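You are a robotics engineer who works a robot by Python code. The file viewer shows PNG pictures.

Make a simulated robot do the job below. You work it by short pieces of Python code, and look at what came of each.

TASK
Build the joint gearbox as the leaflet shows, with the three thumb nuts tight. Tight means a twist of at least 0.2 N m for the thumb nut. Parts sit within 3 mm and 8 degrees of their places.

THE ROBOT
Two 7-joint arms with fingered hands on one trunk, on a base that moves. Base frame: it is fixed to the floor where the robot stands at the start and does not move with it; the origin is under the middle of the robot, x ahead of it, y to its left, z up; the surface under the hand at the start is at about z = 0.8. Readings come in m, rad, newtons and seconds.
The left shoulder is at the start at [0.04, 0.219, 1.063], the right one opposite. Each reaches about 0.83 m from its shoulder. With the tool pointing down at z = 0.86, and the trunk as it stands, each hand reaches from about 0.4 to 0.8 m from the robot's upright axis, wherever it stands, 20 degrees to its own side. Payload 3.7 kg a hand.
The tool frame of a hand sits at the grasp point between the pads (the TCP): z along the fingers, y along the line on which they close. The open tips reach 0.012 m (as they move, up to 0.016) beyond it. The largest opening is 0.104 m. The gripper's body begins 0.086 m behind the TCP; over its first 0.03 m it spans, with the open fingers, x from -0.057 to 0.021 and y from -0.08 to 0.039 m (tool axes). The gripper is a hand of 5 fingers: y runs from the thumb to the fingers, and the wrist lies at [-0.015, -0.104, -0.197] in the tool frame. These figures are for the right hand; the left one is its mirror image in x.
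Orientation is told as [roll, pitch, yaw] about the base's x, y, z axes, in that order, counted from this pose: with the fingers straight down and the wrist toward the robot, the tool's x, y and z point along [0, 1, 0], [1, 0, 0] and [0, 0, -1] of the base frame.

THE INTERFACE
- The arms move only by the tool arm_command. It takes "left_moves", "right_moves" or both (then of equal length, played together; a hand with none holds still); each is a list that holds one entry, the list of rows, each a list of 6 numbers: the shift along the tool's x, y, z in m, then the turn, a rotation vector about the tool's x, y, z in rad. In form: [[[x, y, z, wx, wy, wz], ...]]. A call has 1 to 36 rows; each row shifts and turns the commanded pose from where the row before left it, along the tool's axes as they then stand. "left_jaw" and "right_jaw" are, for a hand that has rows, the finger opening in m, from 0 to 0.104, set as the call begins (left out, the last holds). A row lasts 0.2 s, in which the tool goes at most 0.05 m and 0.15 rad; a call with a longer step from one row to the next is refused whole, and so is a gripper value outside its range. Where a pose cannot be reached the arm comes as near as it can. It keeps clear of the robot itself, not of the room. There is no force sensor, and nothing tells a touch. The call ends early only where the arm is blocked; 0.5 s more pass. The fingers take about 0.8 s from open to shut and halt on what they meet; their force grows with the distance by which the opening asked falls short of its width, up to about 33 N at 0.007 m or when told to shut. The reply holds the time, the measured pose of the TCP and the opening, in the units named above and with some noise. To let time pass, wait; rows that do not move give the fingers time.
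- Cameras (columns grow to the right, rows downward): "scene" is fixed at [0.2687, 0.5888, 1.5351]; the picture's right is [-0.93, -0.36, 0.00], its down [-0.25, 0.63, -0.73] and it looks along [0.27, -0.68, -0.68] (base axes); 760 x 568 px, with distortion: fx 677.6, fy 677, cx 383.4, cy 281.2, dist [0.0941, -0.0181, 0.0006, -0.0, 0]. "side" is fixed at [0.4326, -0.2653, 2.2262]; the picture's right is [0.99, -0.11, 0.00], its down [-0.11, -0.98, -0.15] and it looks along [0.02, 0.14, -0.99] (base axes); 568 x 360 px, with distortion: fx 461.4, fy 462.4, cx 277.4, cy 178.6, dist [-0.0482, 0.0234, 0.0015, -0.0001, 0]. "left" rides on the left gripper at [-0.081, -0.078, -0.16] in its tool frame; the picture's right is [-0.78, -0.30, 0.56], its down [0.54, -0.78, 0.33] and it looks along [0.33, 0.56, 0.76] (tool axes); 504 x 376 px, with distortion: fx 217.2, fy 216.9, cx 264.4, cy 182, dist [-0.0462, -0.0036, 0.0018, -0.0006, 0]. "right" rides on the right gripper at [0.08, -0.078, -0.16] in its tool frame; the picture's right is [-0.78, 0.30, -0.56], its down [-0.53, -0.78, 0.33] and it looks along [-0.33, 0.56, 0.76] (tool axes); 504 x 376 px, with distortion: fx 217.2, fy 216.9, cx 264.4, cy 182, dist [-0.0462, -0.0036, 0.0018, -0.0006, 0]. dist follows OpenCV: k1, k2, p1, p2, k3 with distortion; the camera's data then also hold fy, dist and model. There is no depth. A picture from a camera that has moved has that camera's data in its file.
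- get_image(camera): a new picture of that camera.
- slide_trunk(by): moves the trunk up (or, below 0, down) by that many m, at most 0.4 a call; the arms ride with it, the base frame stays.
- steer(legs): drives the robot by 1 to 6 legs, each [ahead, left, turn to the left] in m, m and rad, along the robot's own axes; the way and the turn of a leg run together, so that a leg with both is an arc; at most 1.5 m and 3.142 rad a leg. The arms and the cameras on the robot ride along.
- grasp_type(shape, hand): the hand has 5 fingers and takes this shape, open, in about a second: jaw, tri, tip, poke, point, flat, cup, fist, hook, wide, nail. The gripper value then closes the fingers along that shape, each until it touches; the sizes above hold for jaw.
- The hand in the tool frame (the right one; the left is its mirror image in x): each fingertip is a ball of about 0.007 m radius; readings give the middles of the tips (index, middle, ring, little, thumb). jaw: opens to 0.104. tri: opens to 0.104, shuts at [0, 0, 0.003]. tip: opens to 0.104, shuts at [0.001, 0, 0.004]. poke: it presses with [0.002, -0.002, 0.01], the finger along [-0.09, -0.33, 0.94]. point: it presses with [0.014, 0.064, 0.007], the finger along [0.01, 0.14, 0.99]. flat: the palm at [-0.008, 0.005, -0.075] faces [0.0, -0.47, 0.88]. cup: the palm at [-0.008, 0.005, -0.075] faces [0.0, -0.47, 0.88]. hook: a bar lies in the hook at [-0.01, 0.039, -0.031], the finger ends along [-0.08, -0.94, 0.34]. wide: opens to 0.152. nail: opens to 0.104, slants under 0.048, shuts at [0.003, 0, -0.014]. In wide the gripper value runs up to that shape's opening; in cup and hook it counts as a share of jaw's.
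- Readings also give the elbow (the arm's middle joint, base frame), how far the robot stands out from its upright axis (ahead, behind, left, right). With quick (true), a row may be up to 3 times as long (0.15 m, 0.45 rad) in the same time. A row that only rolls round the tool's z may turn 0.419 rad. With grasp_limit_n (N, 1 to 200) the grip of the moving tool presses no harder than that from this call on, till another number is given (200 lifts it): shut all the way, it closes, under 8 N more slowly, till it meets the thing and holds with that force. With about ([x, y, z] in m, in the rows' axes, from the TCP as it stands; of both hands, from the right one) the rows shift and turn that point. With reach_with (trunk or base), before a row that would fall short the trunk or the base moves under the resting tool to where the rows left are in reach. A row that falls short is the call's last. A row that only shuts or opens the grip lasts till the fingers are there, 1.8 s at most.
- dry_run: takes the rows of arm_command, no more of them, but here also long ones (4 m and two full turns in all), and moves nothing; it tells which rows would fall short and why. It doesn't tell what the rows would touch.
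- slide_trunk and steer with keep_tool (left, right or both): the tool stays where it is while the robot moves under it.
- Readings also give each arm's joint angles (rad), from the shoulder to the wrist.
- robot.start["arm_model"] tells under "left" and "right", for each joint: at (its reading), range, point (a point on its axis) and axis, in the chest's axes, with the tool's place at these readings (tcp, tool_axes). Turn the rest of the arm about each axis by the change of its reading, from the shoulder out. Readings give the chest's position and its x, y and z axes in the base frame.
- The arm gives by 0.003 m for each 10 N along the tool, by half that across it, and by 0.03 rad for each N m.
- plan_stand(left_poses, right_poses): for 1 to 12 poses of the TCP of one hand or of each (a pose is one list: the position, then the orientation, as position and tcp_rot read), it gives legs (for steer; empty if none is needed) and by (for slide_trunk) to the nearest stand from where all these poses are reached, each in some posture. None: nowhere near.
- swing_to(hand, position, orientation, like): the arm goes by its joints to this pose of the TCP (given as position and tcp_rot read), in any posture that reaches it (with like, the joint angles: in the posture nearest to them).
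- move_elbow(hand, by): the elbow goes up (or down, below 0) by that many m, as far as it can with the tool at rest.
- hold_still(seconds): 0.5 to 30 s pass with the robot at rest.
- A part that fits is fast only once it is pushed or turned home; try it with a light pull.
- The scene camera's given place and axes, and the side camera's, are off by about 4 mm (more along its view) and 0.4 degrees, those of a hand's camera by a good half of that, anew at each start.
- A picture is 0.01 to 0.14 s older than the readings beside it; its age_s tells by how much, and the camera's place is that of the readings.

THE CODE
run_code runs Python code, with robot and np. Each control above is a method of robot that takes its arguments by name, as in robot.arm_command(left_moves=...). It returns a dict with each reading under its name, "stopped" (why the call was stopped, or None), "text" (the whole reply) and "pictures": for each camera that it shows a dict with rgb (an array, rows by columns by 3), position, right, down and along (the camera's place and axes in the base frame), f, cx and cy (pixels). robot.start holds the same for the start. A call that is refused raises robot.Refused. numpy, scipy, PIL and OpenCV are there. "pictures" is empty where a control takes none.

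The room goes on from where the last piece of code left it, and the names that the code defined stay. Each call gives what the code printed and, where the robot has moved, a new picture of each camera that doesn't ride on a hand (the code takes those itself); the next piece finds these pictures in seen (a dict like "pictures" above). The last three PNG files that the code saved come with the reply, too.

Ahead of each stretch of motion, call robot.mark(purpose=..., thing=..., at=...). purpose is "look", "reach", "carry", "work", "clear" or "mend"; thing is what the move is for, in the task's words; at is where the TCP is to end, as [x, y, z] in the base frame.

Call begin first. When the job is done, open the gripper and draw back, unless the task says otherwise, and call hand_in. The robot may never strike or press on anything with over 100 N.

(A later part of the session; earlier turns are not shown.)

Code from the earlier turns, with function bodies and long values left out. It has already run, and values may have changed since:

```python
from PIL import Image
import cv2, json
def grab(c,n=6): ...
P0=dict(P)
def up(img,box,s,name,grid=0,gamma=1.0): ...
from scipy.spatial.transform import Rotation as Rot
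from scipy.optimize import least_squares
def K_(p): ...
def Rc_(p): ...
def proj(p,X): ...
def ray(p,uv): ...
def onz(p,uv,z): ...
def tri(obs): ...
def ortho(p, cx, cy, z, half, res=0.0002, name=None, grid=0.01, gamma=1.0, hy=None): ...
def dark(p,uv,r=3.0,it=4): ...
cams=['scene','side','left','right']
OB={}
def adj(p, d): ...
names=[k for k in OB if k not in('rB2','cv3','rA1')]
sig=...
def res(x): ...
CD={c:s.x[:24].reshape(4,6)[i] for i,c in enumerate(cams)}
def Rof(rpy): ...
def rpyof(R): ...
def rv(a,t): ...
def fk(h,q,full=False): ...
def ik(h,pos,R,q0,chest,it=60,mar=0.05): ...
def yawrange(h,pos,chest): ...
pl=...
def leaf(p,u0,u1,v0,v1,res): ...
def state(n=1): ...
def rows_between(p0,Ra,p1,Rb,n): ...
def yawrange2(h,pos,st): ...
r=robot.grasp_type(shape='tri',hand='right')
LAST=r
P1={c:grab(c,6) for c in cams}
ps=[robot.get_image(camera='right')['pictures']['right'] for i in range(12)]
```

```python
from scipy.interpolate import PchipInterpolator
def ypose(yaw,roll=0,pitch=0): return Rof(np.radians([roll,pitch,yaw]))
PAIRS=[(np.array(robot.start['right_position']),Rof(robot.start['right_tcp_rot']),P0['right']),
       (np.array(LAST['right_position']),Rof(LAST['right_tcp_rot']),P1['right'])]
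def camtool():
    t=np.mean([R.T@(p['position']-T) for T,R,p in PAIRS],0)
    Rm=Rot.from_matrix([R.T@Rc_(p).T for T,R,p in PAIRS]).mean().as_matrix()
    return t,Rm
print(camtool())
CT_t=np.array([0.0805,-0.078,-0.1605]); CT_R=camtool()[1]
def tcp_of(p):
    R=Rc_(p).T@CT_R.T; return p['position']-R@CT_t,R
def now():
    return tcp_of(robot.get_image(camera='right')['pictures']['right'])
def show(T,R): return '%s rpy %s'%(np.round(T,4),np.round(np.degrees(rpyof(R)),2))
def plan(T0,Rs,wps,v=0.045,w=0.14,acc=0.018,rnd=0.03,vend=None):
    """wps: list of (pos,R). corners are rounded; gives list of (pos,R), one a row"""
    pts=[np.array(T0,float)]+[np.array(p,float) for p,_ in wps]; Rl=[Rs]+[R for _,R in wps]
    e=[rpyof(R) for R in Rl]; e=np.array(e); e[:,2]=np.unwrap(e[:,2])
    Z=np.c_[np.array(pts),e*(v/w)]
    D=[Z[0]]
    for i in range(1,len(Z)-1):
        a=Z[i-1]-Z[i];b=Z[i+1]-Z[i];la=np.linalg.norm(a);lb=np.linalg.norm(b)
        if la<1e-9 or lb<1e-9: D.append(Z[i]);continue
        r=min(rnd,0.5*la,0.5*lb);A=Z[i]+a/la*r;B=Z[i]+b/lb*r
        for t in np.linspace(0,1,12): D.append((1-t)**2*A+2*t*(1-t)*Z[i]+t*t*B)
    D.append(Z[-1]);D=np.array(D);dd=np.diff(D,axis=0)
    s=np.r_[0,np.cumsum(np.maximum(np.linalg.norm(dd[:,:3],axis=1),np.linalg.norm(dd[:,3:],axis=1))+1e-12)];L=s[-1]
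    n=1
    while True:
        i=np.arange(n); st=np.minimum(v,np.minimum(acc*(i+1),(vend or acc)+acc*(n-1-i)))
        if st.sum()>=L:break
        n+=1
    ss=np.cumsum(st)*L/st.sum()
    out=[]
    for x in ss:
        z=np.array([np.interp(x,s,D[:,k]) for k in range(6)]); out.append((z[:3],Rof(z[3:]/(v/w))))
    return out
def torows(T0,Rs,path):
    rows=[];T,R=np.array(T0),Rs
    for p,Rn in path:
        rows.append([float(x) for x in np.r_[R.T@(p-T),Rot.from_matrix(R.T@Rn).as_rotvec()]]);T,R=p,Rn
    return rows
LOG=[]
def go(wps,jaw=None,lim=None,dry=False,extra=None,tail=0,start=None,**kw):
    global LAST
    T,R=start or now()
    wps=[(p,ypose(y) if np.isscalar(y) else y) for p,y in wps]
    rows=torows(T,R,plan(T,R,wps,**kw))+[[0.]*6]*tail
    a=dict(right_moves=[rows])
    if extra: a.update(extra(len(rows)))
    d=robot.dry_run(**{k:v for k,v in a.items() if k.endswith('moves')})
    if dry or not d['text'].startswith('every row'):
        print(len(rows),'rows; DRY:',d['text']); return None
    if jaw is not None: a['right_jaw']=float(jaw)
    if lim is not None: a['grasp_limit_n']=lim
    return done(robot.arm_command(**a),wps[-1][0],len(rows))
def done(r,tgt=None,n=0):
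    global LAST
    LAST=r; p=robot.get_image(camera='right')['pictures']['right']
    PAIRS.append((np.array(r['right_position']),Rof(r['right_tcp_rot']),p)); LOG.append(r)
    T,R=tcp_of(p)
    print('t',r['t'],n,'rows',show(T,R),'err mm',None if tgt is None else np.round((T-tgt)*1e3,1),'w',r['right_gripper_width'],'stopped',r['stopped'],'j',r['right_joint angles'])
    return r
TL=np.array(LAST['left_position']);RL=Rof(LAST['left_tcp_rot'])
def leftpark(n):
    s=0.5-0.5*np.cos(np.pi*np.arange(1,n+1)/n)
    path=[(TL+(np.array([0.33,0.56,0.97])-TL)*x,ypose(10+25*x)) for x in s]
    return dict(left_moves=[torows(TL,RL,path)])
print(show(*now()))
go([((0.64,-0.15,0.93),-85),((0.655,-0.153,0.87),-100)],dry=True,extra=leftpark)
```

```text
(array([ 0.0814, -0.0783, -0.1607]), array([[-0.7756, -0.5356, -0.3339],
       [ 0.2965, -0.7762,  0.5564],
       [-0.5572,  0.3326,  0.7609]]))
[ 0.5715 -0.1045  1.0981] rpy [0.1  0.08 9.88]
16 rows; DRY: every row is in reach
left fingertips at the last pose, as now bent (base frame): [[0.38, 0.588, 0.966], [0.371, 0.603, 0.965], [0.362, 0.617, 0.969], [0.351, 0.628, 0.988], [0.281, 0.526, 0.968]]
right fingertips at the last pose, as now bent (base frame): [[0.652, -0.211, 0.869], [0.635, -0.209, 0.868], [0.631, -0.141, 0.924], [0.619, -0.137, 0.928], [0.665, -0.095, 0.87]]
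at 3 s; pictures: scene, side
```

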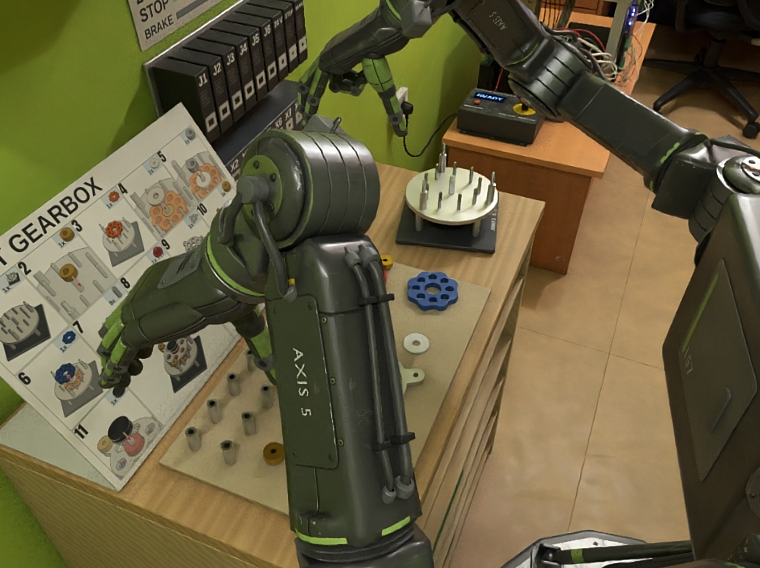

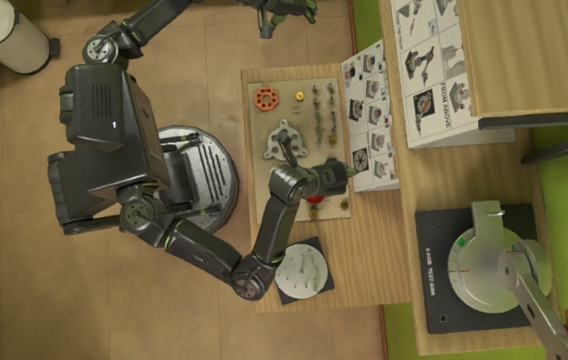

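```python
im=P1['left']['rgb'].copy()
for z,c in [(0.97,(255,0,0)),(0.5,(0,0,255)),(0.0,(0,255,255))]:
    uv=proj(P1['left'],[[0.38,0.6,z],[0.45,0.45,z],[0.5,0.6,z]]);print(uv)
    for u,v in uv: cv2.circle(im,(int(u),int(v)),3,c,1)
up(im,(0,0,504,376),2,'a.png',gamma=0.7)
```

```text
[[180.8849 376.5727]
 [244.5472 321.7549]
 [180.8384 299.7418]]
[[300.8168 327.3404]
 [337.5893 296.8191]
 [293.0888 288.7451]]
[[342.5081 308.7065]
 [367.0133 288.3799]
 [335.5273 283.8575]]
at 3 s; pictures: a.png
```

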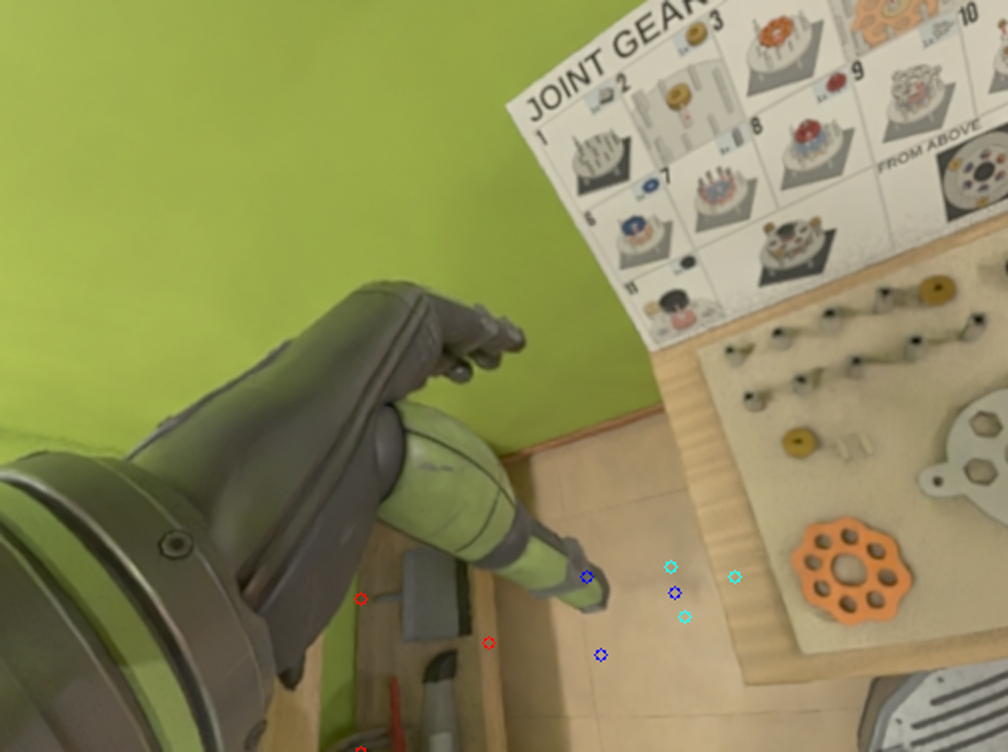

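```python
CT_t=camtool()[0]
robot.mark(purpose='reach',thing='brass eccentric',at=[0.655,-0.153,0.865])
go([((0.64,-0.15,0.93),-85),((0.655,-0.153,0.865),-100)],jaw=0.045,extra=leftpark)
print(LAST['text'])
P2={c:grab(c,6) for c in ['scene','side','right']}
up(P2['right']['rgb'],(0,0,504,376),2.5,'a.png',grid=20)
```

```text
t 7.0 16 rows [ 0.6552 -0.1519  0.867 ] rpy [   0.28   -0.03 -100.03] err mm [0.2 1.1 2. ] w 0.044 stopped None j [1.777, 0.421, -2.028, 0.972, -1.646, 1.854, -0.771]
t: 7.0
left_position: [0.3299, 0.5592, 0.97]
left_tcp_rot: [-0.005, 0.003, 0.609]
left_gripper_width: 0.1036
left_shape: jaw
left_fingertips: [[-0.0056, 0.0573, 0.0026], [0.0112, 0.0594, 0.0037], [0.0286, 0.0595, 0.0001], [0.0427, 0.0575, -0.0185], [0.0006, -0.0593, 0.0024]]
left_joint angles: [1.548, 1.644, -1.145, 2.171, 1.279, -1.52, 0.927]
left_elbow: [-0.0299, 0.5996, 1.0695]
right_position: [0.656, -0.1513, 0.8679]
right_tcp_rot: [0.004, -0.001, -1.745]
right_gripper_width: 0.044
right_shape: tri
right_fingertips: [[0.0098, 0.0299, 0.0035], [-0.0082, 0.03, 0.0043], [-0.0245, -0.007, -0.055], [-0.0366, -0.0084, -0.0622], [0.0003, -0.0311, 0.003]]
right_joint angles: [1.777, 0.421, -2.028, 0.972, -1.646, 1.854, -0.771]
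right_elbow: [0.4142, -0.2046, 1.1121]
left joints allow a turn about the tool's z of: [2.269, -0.698]
right joints allow a turn about the tool's z of: [0.524, -2.269]
trunk travel left (down, up): [-0.3, 0.171]
robot x, y, heading: [0.0283, 0.063, 0.176]
stands out: [0.655, 0.399, 0.604, 0.407]
chest position: [0.0312, 0.0652, 1.0608]
chest axes: [[0.985, 0.1728, -0.0013], [-0.1728, 0.985, -0.001], [0.0011, 0.0012, 1.0]]
at 7 s; pictures: scene, side, a.png
```

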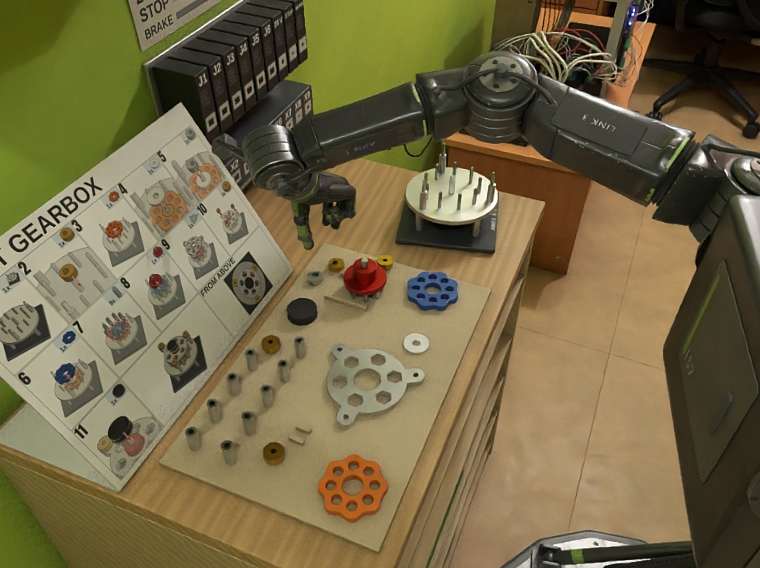

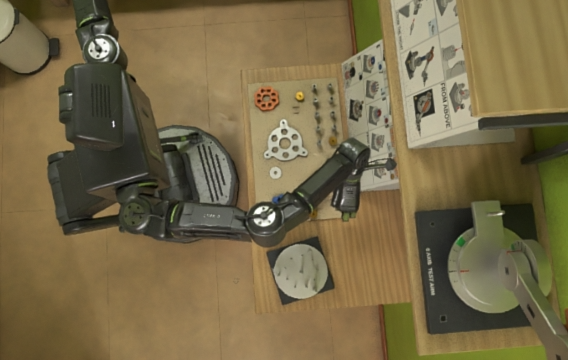

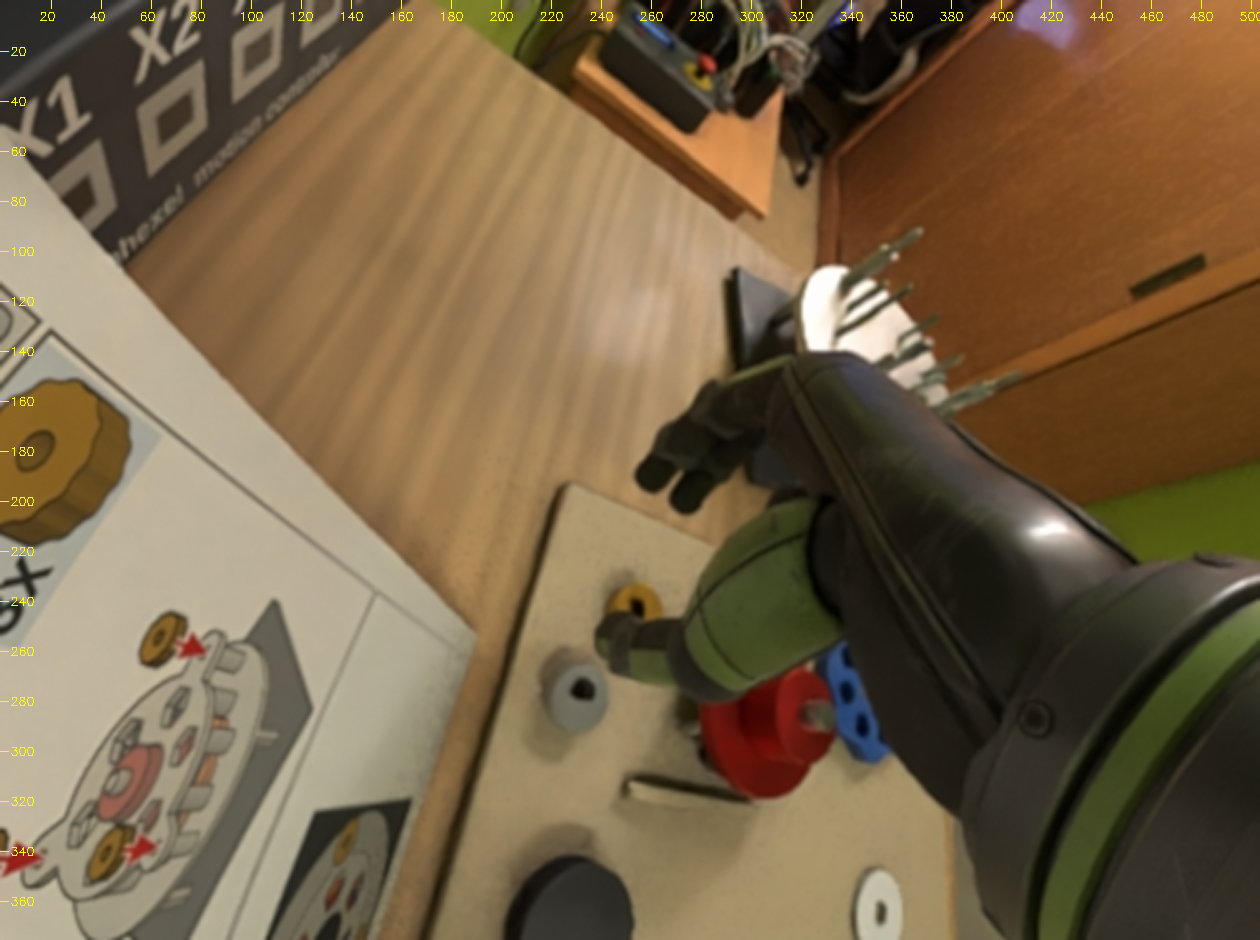

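```python
up(P2['scene']['rgb'],(295,240,470,365),7,'a.png',grid=10,gamma=0.8)
up(P2['scene']['rgb'],(280,335,435,530),6,'b.png',grid=10)
up(P2['right']['rgb'],(205,170,365,376),5,'c.png',grid=10,gamma=0.7)
```

```text
at 7 s; pictures: a.png, b.png, c.png
```

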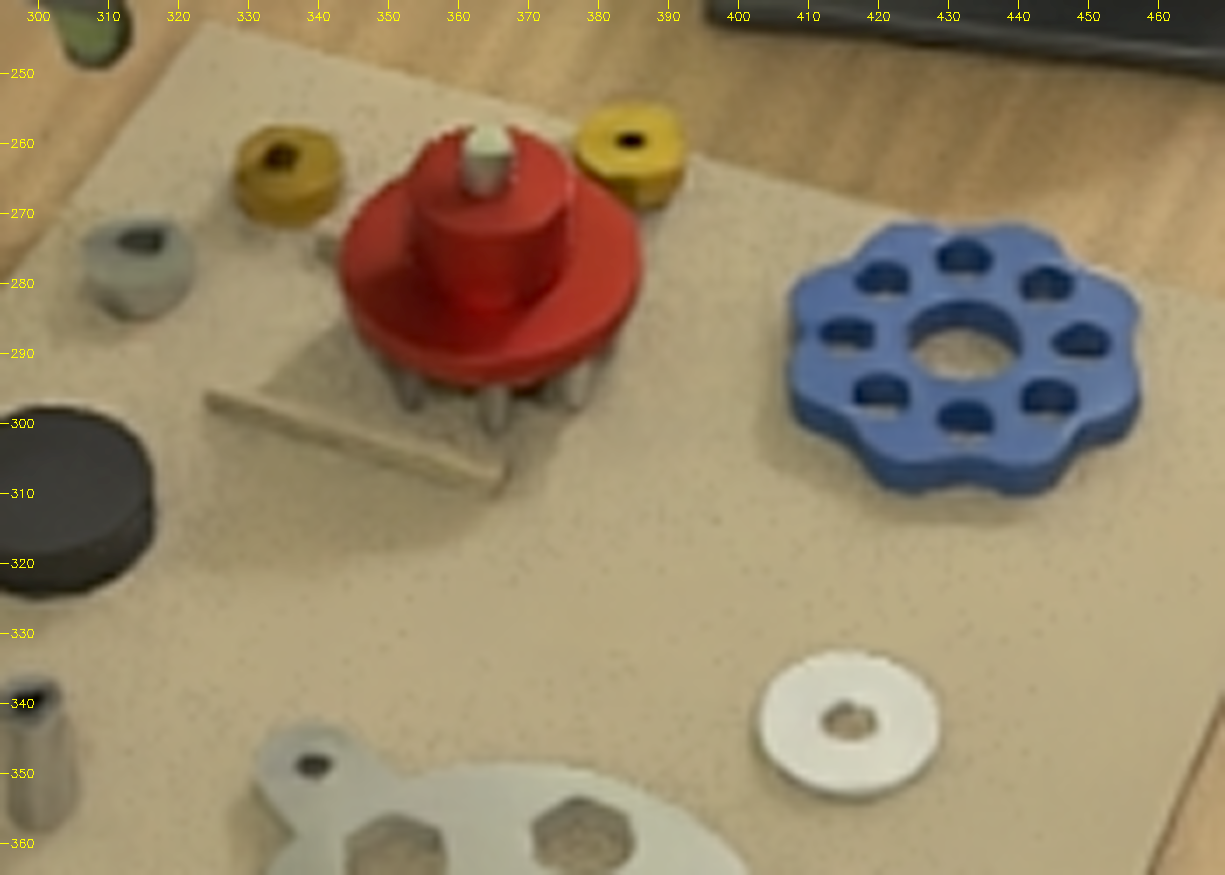

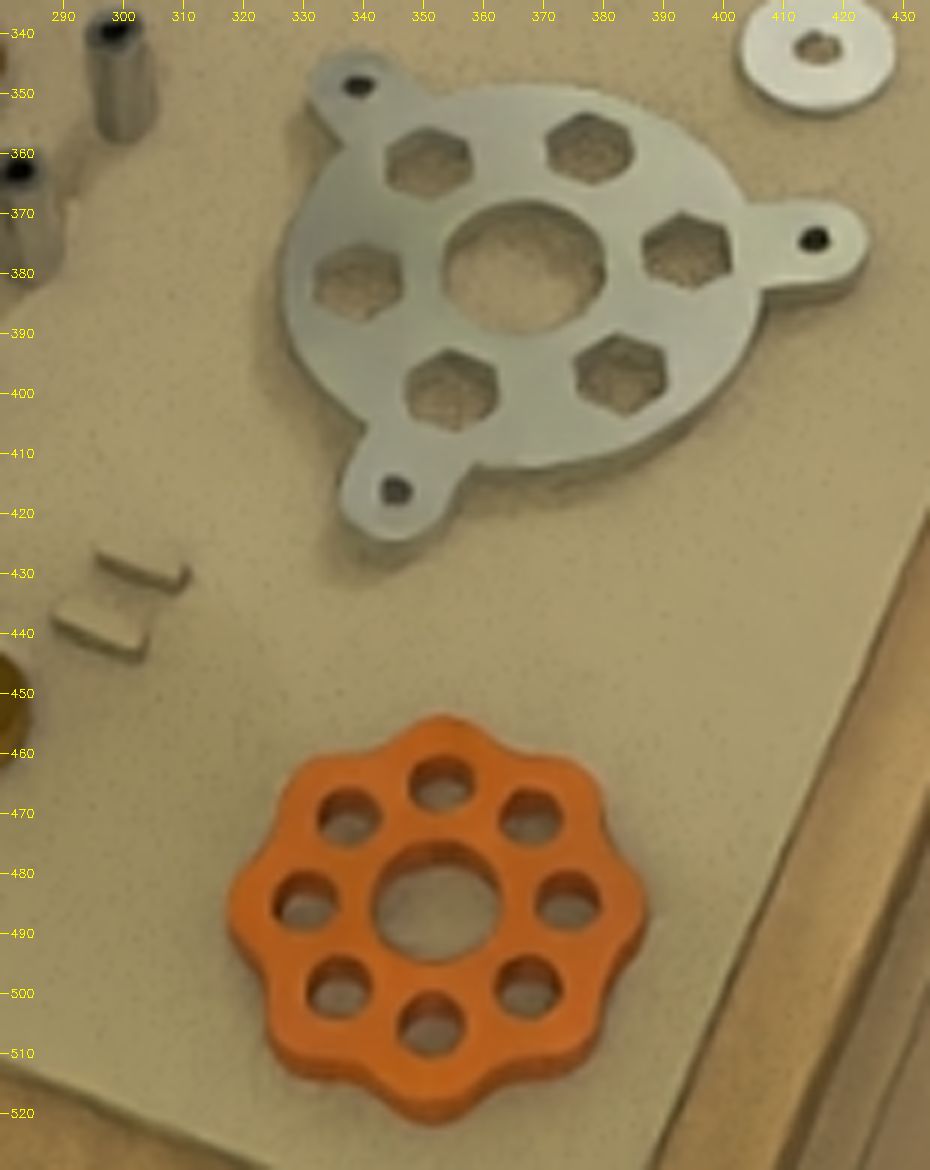

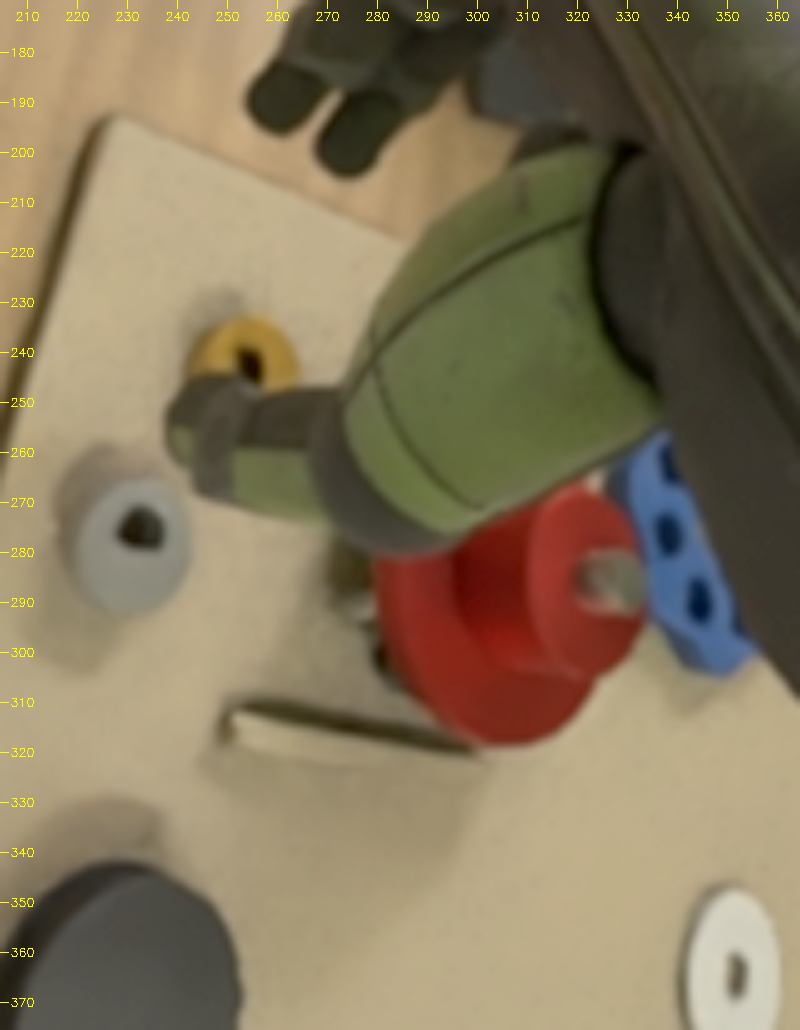

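```python
def A(p,c): return adj(p,CD[c])
print(tri([(A(P2['scene'],'scene'),(334.5,262)),(A(P2['right'],'right'),(254,243))]))
print(tri([(A(P2['scene'],'scene'),(314.5,273.7)),(A(P2['right'],'right'),(232.5,275))]))
print(proj(A(P1['right'],'right'),[0.6575,-0.155,0.8212]))
ims=[cv2.resize(Pk['scene']['rgb'][230:310,290:400],None,fx=5,fy=5,interpolation=cv2.INTER_CUBIC) for Pk in (P0,P2)]
Image.fromarray(np.hstack(ims)).save('a.png')
ims=[ortho(A(p,c),0.635,-0.14,0.8212,0.06,0.0002) for p,c in [(P0['right'],'right'),(P1['right'],'right'),(P2['right'],'right'),(P2['scene'],'scene')]]
Image.fromarray(np.vstack([np.hstack(ims[:2]),np.hstack(ims[2:])])).save('b.png')
```

```text
(array([ 0.631 , -0.1451,  0.819 ]), [array([ 0., -0.]), array([-0.,  0.])])
(array([ 0.6486, -0.1084,  0.8193]), [array([ 0.2, -0.1]), array([-0.1,  0.1])])
[[224.9714 229.4865]]
at 7 s; pictures: a.png, b.png
```

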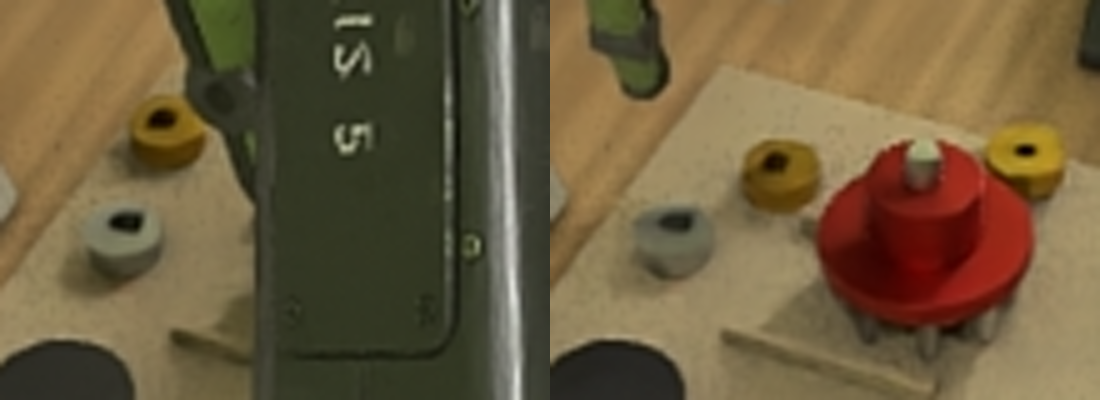

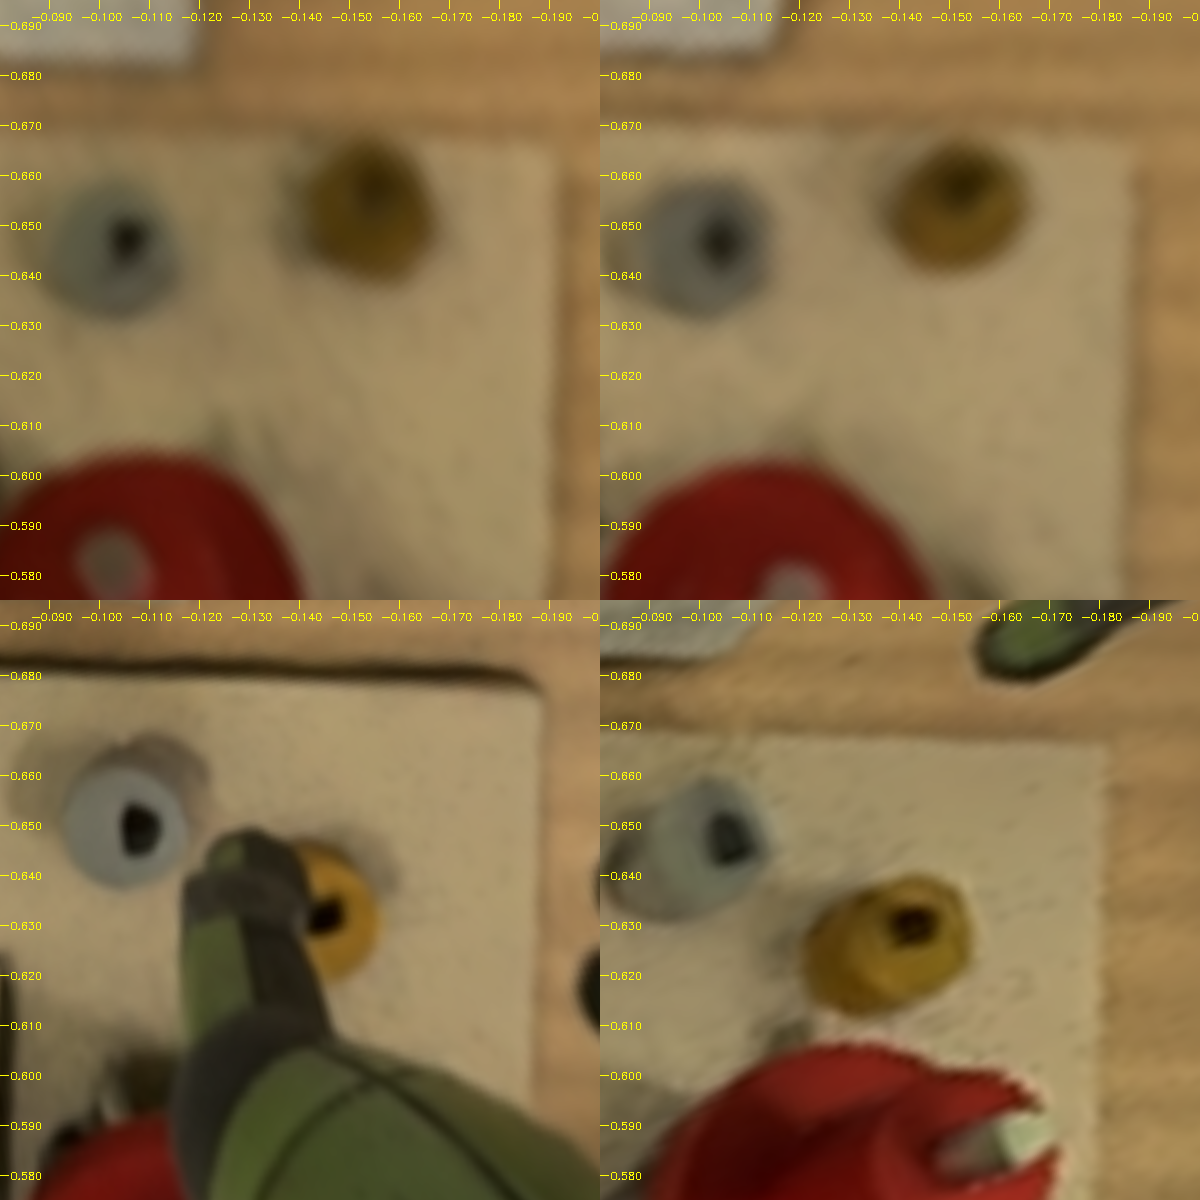

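```python
VIEWS={'s0':(P0['scene'],'scene'),'s2':(P2['scene'],'scene'),'d1':(P1['side'],'side'),'d2':(P2['side'],'side'),'l0':(P0['left'],'left'),'l1':(P1['left'],'left'),'r0':(P0['right'],'right'),'r1':(P1['right'],'right'),'r2':(P2['right'],'right')}
def V(n): p,c=VIEWS[n]; return adj(p,CD[c])
def circ(c,r,n=48,a0=0,a1=360):
    a=np.radians(np.linspace(a0,a1,n,endpoint=False)); 
    return np.c_[c[0]+r*np.cos(a),c[1]+r*np.sin(a),np.full(n,c[2])],np.c_[-np.sin(a),np.cos(a),0*a]
def edges(p,X,Tn,rng=2.0,sg=0.6,minc=6):
    uv=proj(p,X);t=proj(p,X+1e-4*Tn)-uv;t/=np.linalg.norm(t,axis=1)[:,None];nr=np.c_[t[:,1],-t[:,0]]
    if 'fl' not in p['_c']: p['_c']['fl']=cv2.GaussianBlur(p['rgb'].astype(np.float32),(0,0),sg)
    im=p['_c']['fl'];s=np.arange(-rng-0.5,rng+0.51,0.125)
    pts=(uv[:,None]+s[None,:,None]*nr[:,None]).astype(np.float32)
    prof=cv2.remap(im,pts[...,0],pts[...,1],cv2.INTER_CUBIC)
    g=np.linalg.norm(prof[:,8:]-prof[:,:-8],axis=2); sc=s[4:-4]
    i=g.argmax(1);pk=g.max(1)
    w=np.clip(g-0.75*pk[:,None],0,None)*(np.abs(sc[None]-sc[i][:,None])<1.3); off=(w*sc).sum(1)/(w.sum(1)+1e-9)
    H,W=im.shape[:2]
    ok=(i>0)&(i<len(sc)-1)&(pk>minc)&(uv[:,0]>3)&(uv[:,0]<W-4)&(uv[:,1]>3)&(uv[:,1]<H-4)
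    return uv+off[:,None]*nr,nr,ok,pk
for n in VIEWS: VIEWS[n][0].setdefault('_c',{})
def overlay(p,curves,box=None,s=8,gamma=0.8,pts=None,pad=10):
    uvs=[proj(p,X) for X in curves]
    if box is None:
        a=np.vstack(uvs);H,W=p['rgb'].shape[:2];box=(max(int(a[:,0].min())-pad,0),max(int(a[:,1].min())-pad,0),min(int(a[:,0].max())+pad,W),min(int(a[:,1].max())+pad,H))
    x0,y0,x1,y1=box
    im=cv2.resize(p['rgb'][y0:y1,x0:x1],None,fx=s,fy=s,interpolation=cv2.INTER_CUBIC);im=(255*(im/255.)**gamma).astype(np.uint8)
    for uv in uvs:
        for u,v in uv: cv2.circle(im,(int((u-x0+.5)*s),int((v-y0+.5)*s)),1,(0,255,255),-1)
    if pts is not None:
        for u,v in pts: cv2.circle(im,(int((u-x0+.5)*s),int((v-y0+.5)*s)),2,(255,0,0),-1)
    return im
def sheet(ims,name,W=1500):
    rows=[];cur=[];w=0
    for im in ims:
        if w+im.shape[1]>W and cur: rows.append(cur);cur=[];w=0
        cur.append(im);w+=im.shape[1]+4
    rows.append(cur)
    Ht=sum(max(i.shape[0] for i in r)+4 for r in rows);Wt=max(sum(i.shape[1]+4 for i in r) for r in rows)
    out=np.zeros((Ht,Wt,3),np.uint8);y=0
    for r in rows:
        x=0
        for im in r: out[y:y+im.shape[0],x:x+im.shape[1]]=im;x+=im.shape[1]+4
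        y+=max(i.shape[0] for i in r)+4
    Image.fromarray(out).save(name)
sheet([ortho(V('s2'),0.455,0.208,0.818,0.05,0.0002),ortho(V('s2'),0.467,-0.14,0.818,0.05,0.0002),ortho(V('r1'),0.467,-0.14,0.818,0.05,0.0002),ortho(V('s2'),0.497,0.055,0.817,0.085,0.00025,grid=0.02),ortho(V('r1'),0.497,0.055,0.817,0.085,0.00025,grid=0.02)],'a.png')
print(tri([(V('s2'),(415.8,342.5)),(V('r1'),(94.7,285)),(V('r0'),(31,213)),(V('l0'),(481.3,247.5))]))
print(tri([(V('s2'),(324,242.5)),(V('r1'),(237.5,236)),(V('r2'),(227,192))]))
```

```text
(array([ 0.4555, -0.0326,  0.815 ]), [array([-0.2, -0.2]), array([0.4, 0.6]), array([-0.3,  0.3]), array([-0.7,  0. ])])
(array([ 0.6722, -0.1945,  0.8079]), [array([0.3, 0.4]), array([ 1.5, -0.2]), array([0. , 0.5])])
at 7 s; pictures: a.png
```

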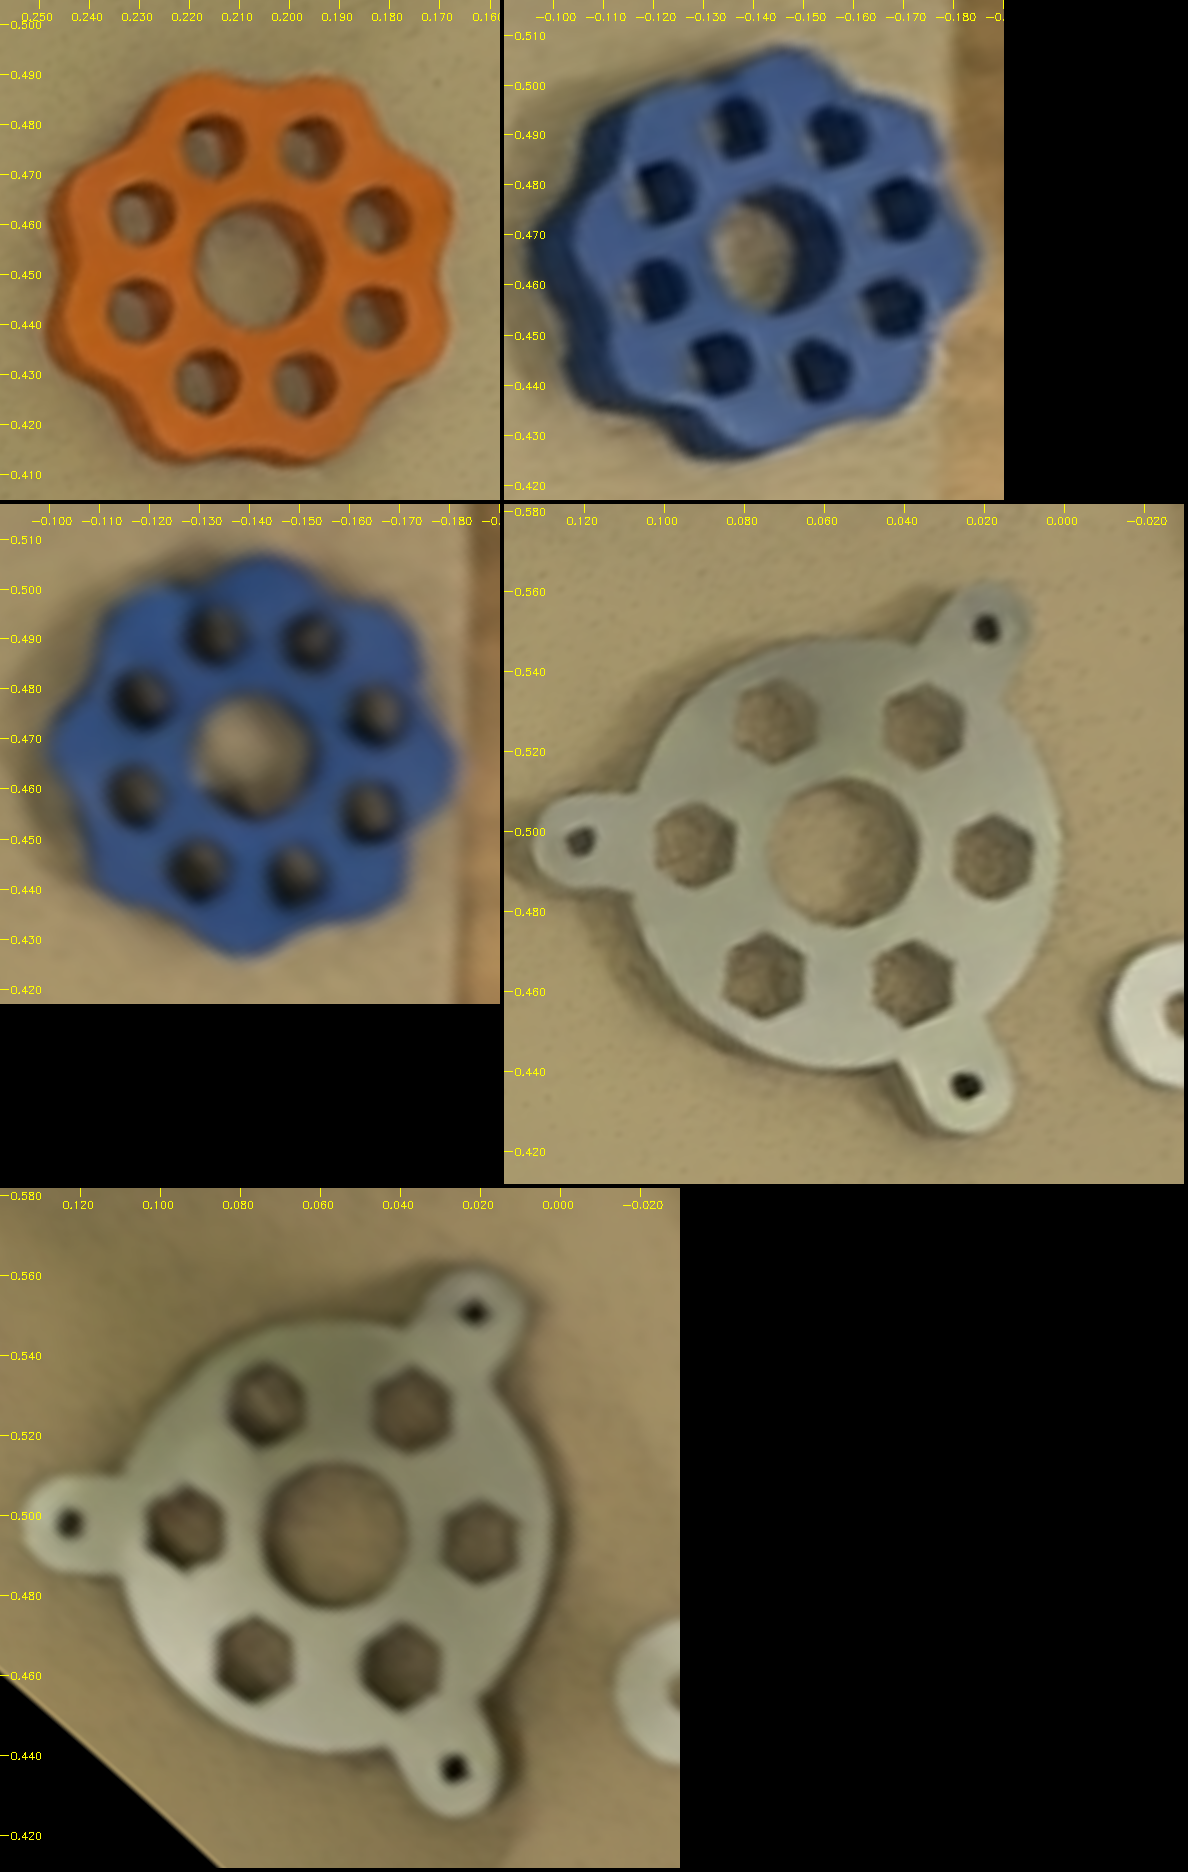

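```python
def fitcirc(p,c,r,rng=2.0,fixr=False,n=60,it=3,a0=0,a1=360,mask=None):
    c=np.array(c,float);rr=r
    for k in range(it):
        X,Tn=circ(c,rr,n,a0,a1); e,nr,ok,pk=edges(p,X,Tn,rng if k==0 else min(rng,1.2))
        if mask is not None: ok&=mask(X)
        if ok.sum()<n*0.3: return None
        def f(x):
            Y,_=circ([x[0],x[1],c[2]],r if fixr else x[2],n,a0,a1); return np.r_[((proj(p,Y)-e)*nr).sum(1)[ok],(x[2]-r)*10]
        s=least_squares(f,[c[0],c[1],rr],loss='cauchy',f_scale=0.25,x_scale=1e-3);c[:2]=s.x[:2];rr=r if fixr else s.x[2]
    return c,rr,np.median(np.abs(s.fun)),ok.mean()
OBS={}  # feature -> {view: uv}
for k in names:
    if k=='eccB': continue
    OBS[k]={ {'scene':'s0','side':'d2','left':'l0','right':'r0'}[c]:uv for c,uv in OB[k].items() if c!='side'}
OBS['rA1']={'s0':OB['rA1']['scene'],'l0':OB['rA1']['left']};OBS['rB2']={'s0':OB['rB2']['scene'],'l0':OB['rB2']['left']}
OBS['cv3']={'l0':OB['cv3']['left']}
man={'r1':dict(rA1=(69.5,97),rA2=(89,114.5),rA3=(108.5,132),rA4=(128,149),rB1=(41,110.5),rB2=(62.5,129),rB3=(84,148),rB4=(105,166),rB5=(126,184),nut1=(26,141),nut2=(142,170.5),nut3=(204,276.5),cv1=(32.5,201),cv2=(114,216.5),cv3=(50,274),eccG=(203,218)),
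's2':dict(nut3=(384.5,259.5),cv1=(345.5,416.5),cv2=(339.3,348.7),cv3=(415,374.3),eccG=(314.5,273.7)),
'r2':dict(eccG=(232.5,275)),
'l1':dict(rA1=(367,176),rA2=(389.5,167.5),rA3=(414,158),rA4=(441.5,148),rB1=(375.5,199.5),rB2=(400.5,190.5),rB3=(428,181),rB4=(457.5,171),rB5=(489,160),nut1=(399.5,220.5),nut2=(469,143.5),cv1=(469,240.5))}
for v,d in man.items():
    for k,uv in d.items():
        OBS[k][v]=dark(VIEWS[v][0],uv,{'s':3.0}.get(v[0],2.5) if v!='r2' else 6)
FX={k:tri([(V(v),uv) for v,uv in o.items()])[0] for k,o in OBS.items()}
CIRC={'wash':((0.4555,-0.0326,0.813),0.019,['s2','r0','r1','l0','d2']),'cvC':((0.495,0.055,0.816),0.0185,['s2','r1','l0','d2']),
'orC':((0.452,0.206,0.818),0.0128,['s2','l0','l1','d2']),'blC':((0.467,-0.143,0.818),0.0128,['s2','r0','r1']),'cap':((0.633,-0.026,0.822),0.0215,['s2','r0','r1','l0','d2','r2'])}
for k,(c,r,vs) in CIRC.items():
    OBS[k]={}
    for v in vs:
        o=fitcirc(V(v),c,r,rng=3 if v[0] in 'sr' else 2); print(k,v,o)
        if o: OBS[k][v]=proj(V(v),o[0])[0]
    FX[k]=np.array(c)
```

```text
wash s2 (array([ 0.4556, -0.034 ,  0.813 ]), np.float64(0.018398142046820207), np.float64(0.09825744192502366), np.float64(1.0))
wash r0 (array([ 0.4557, -0.0323,  0.813 ]), np.float64(0.018271427031000147), np.float64(0.09716260910187158), np.float64(1.0))
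wash r1 (array([ 0.4556, -0.0322,  0.813 ]), np.float64(0.018123911956873493), np.float64(0.14052481223998797), np.float64(1.0))
wash l0 (array([ 0.455 , -0.0339,  0.813 ]), np.float64(0.018265668773135114), np.float64(0.08857673045433548), np.float64(1.0))
wash d2 (array([ 0.4547, -0.0327,  0.813 ]), np.float64(0.017885377076805955), np.float64(0.10808166788294586), np.float64(1.0))
cvC s2 (array([0.4951, 0.0544, 0.816 ]), np.float64(0.01901331285316599), np.float64(0.12314066663375663), np.float64(1.0))
cvC r1 (array([0.4952, 0.0565, 0.816 ]), np.float64(0.01883502201803272), np.float64(0.053421479823499596), np.float64(1.0))
cvC l0 (array([0.4943, 0.0553, 0.816 ]), np.float64(0.018898376323736695), np.float64(0.10378129376785093), np.float64(1.0))
cvC d2 (array([0.494 , 0.0565, 0.816 ]), np.float64(0.019105152477638564), np.float64(0.06825375673807851), np.float64(1.0))
orC s2 (array([0.4521, 0.2061, 0.818 ]), np.float64(0.012944152974875346), np.float64(0.10733046730084349), np.float64(0.9833333333333333))
orC l0 (array([0.4509, 0.2071, 0.818 ]), np.float64(0.012943335169586076), np.float64(0.1318702860018286), np.float64(1.0))
orC l1 (array([0.452 , 0.2075, 0.818 ]), np.float64(0.01302042742369992), np.float64(0.15786065813221356), np.float64(1.0))
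orC d2 (array([0.4521, 0.2038, 0.818 ]), np.float64(0.016596899734185395), np.float64(0.24063597490519123), np.float64(0.8666666666666667))
blC s2 (array([ 0.4669, -0.1447,  0.818 ]), np.float64(0.01275246455515213), np.float64(0.09554583081311739), np.float64(1.0))
blC r0 (array([ 0.4662, -0.1418,  0.818 ]), np.float64(0.012469306643811722), np.float64(0.1244109012089245), np.float64(0.9666666666666667))
blC r1 (array([ 0.466 , -0.1415,  0.818 ]), np.float64(0.012395401188863453), np.float64(0.17389072693897273), np.float64(0.9166666666666666))
cap s2 (array([ 0.6336, -0.0304,  0.822 ]), np.float64(0.02194345424872483), np.float64(0.13642906077175562), np.float64(0.9333333333333333))
cap r0 (array([ 0.6328, -0.0265,  0.822 ]), np.float64(0.02194717133463198), np.float64(0.10688568534279733), np.float64(0.7333333333333333))
cap r1 (array([ 0.6309, -0.0262,  0.822 ]), np.float64(0.023000835850818916), np.float64(0.212432957410764), np.float64(0.9833333333333333))
cap l0 (array([ 0.6329, -0.0284,  0.822 ]), np.float64(0.02192971198548818), np.float64(0.1499348880797959), np.float64(0.7))
cap d2 (array([ 0.6293, -0.031 ,  0.822 ]), np.float64(0.023289340919685833), np.float64(0.28968783989801056), np.float64(0.6))
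cap r2 None
at 7 s; pictures: none, as the robot has not moved
```

```python
del OBS['orC']['d2']; del OBS['cap']
for k in ['rA1','rA2','rA3','rA4','rB1','rB2','rB3','rB4','rB5','nut1','nut2']:
    OBS[k]['s2']=dark(P2['scene'],OBS[k]['s0'],3.0); del OBS[k]['s0']
del OBS['eccG']['s0']; del OBS['cv1']['s0']
GROUPS=[['rA1','rA2','rA3','rA4','rB1','rB2','rB3','rB4','rB5'],['nut1','nut2','nut3'],['cv1','cv2','cv3','cvC'],['orC','blC']]
def BA(verbose=True):
    global CD
    ks=[k for k in OBS if len(OBS[k])>=2]
    for k in ks:
        if k not in FX: FX[k]=tri([(V(v),uv) for v,uv in OBS[k].items()])[0]
    byv={v:[(i,OBS[k][v]) for i,k in enumerate(ks) if v in OBS[k]] for v in VIEWS}; byv={v:(np.array([a for a,b in l]),np.array([b for a,b in l])) for v,l in byv.items() if l}
    def res(x,det=False):
        D=dict(zip(cams,x[:24].reshape(4,6)));X=x[24:].reshape(-1,3);r=[];dd={}
        for c in cams: r+=list(D[c]/sig[c])
        for v,(ii,uv) in byv.items():
            p,c=VIEWS[v];e=proj(adj(p,D[c]),X[ii])-uv;dd[v]={ks[i]:np.round(a,2) for i,a in zip(ii,e)}
            r+=list(e.ravel()/0.2)
        for g in GROUPS:
            zs=np.array([X[ks.index(k),2] for k in g if k in ks]); 
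            if len(zs)>1: r+=list((zs-zs.mean())/0.0002)
        return dd if det else np.array(r)
    s=least_squares(res,np.r_[np.concatenate([CD[c] for c in cams]),np.concatenate([FX[k] for k in ks])],loss='soft_l1',x_scale=1e-3)
    CD=dict(zip(cams,s.x[:24].reshape(4,6)))
    for k,X in zip(ks,s.x[24:].reshape(-1,3)): FX[k]=X
    cov=np.linalg.inv(s.jac.T@s.jac)
    for i,c in enumerate(cams): print(c,CD[c]*1e3,'+-',np.round(np.sqrt(np.diag(cov))[6*i:6*i+6]*1e3,1))
    dd=res(s.x,True)
    for v in dd:
        e=np.array(list(dd[v].values()));print(v,len(e),'rms',np.round(np.sqrt((e**2).mean()),2),{k:list(map(float,a)) for k,a in dd[v].items() if np.abs(a).max()>0.5})
    if verbose:
        for k in ks: print(k,FX[k])
BA()
```

```text
scene [-0.552  -3.7042 -1.8225 -8.0336  7.2472  1.7333] +- [2.2 2.5 1.6 2.2 2.3 2.1]
side [ 0.5235 -0.6961  0.3655  3.1502  2.4568  0.7766] +- [3.8 3.9 6.3 2.7 2.7 5.7]
left [-1.1548  1.7882  2.3663  1.5519  2.5661 -0.0381] +- [1.5 1.5 1.7 2.7 2.9 1.7]
right [ 0.3019  1.2635 -1.0499 -3.4641  1.241   0.2823] +- [1.4 1.  1.7 2.5 2.4 1.1]
s2 20 rms 0.12 {}
d2 2 rms 0.02 {}
l0 18 rms 0.18 {'wash': [-0.57, -0.06]}
l1 13 rms 0.2 {'cv1': [0.67, 0.06]}
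r0 12 rms 0.16 {}
r1 19 rms 0.14 {}
r2 1 rms 0.0 {}
rA2 [0.6543 0.1775 0.8381]
rA3 [0.6529 0.1323 0.8382]
rA4 [0.6513 0.0871 0.8382]
rB1 [0.6055 0.224  0.838 ]
rB3 [0.6027 0.1338 0.8382]
rB4 [0.6013 0.0886 0.8382]
rB5 [0.5998 0.0436 0.8381]
nut1 [0.5575 0.2024 0.8201]
nut2 [0.6442 0.0463 0.8201]
nut3 [ 0.5558 -0.1742  0.8201]
eccG [ 0.6467 -0.1067  0.817 ]
cv1 [0.497  0.1218 0.8141]
cv2 [0.5501 0.0201 0.8142]
rA1 [0.6559 0.2225 0.8381]
rB2 [0.6043 0.1789 0.838 ]
cv3 [0.4351 0.0251 0.8142]
wash [ 0.4542 -0.0334  0.8106]
cvC [0.4939 0.0555 0.8141]
orC [0.451  0.2078 0.8163]
blC [ 0.4649 -0.143   0.8164]
at 7 s; pictures: none, as the robot has not moved
```

```python
ims=[]
for c in [(0.646,-0.104),(0.627,-0.144)]:
    for v in ['r2','s2']:
        ims.append(ortho(V(v),c[0],c[1],0.8172,0.02,0.00006,grid=0.005,gamma=0.7))
sheet(ims,'a.png',1400)
print(fitcirc(V('r2'),(0.646,-0.104,0.8172),0.0125))
```

```text
(array([ 0.6466, -0.1037,  0.8172]), np.float64(0.012388105374248256), np.float64(0.18578910912630642), np.float64(0.9166666666666666))
at 7 s; pictures: a.png
```

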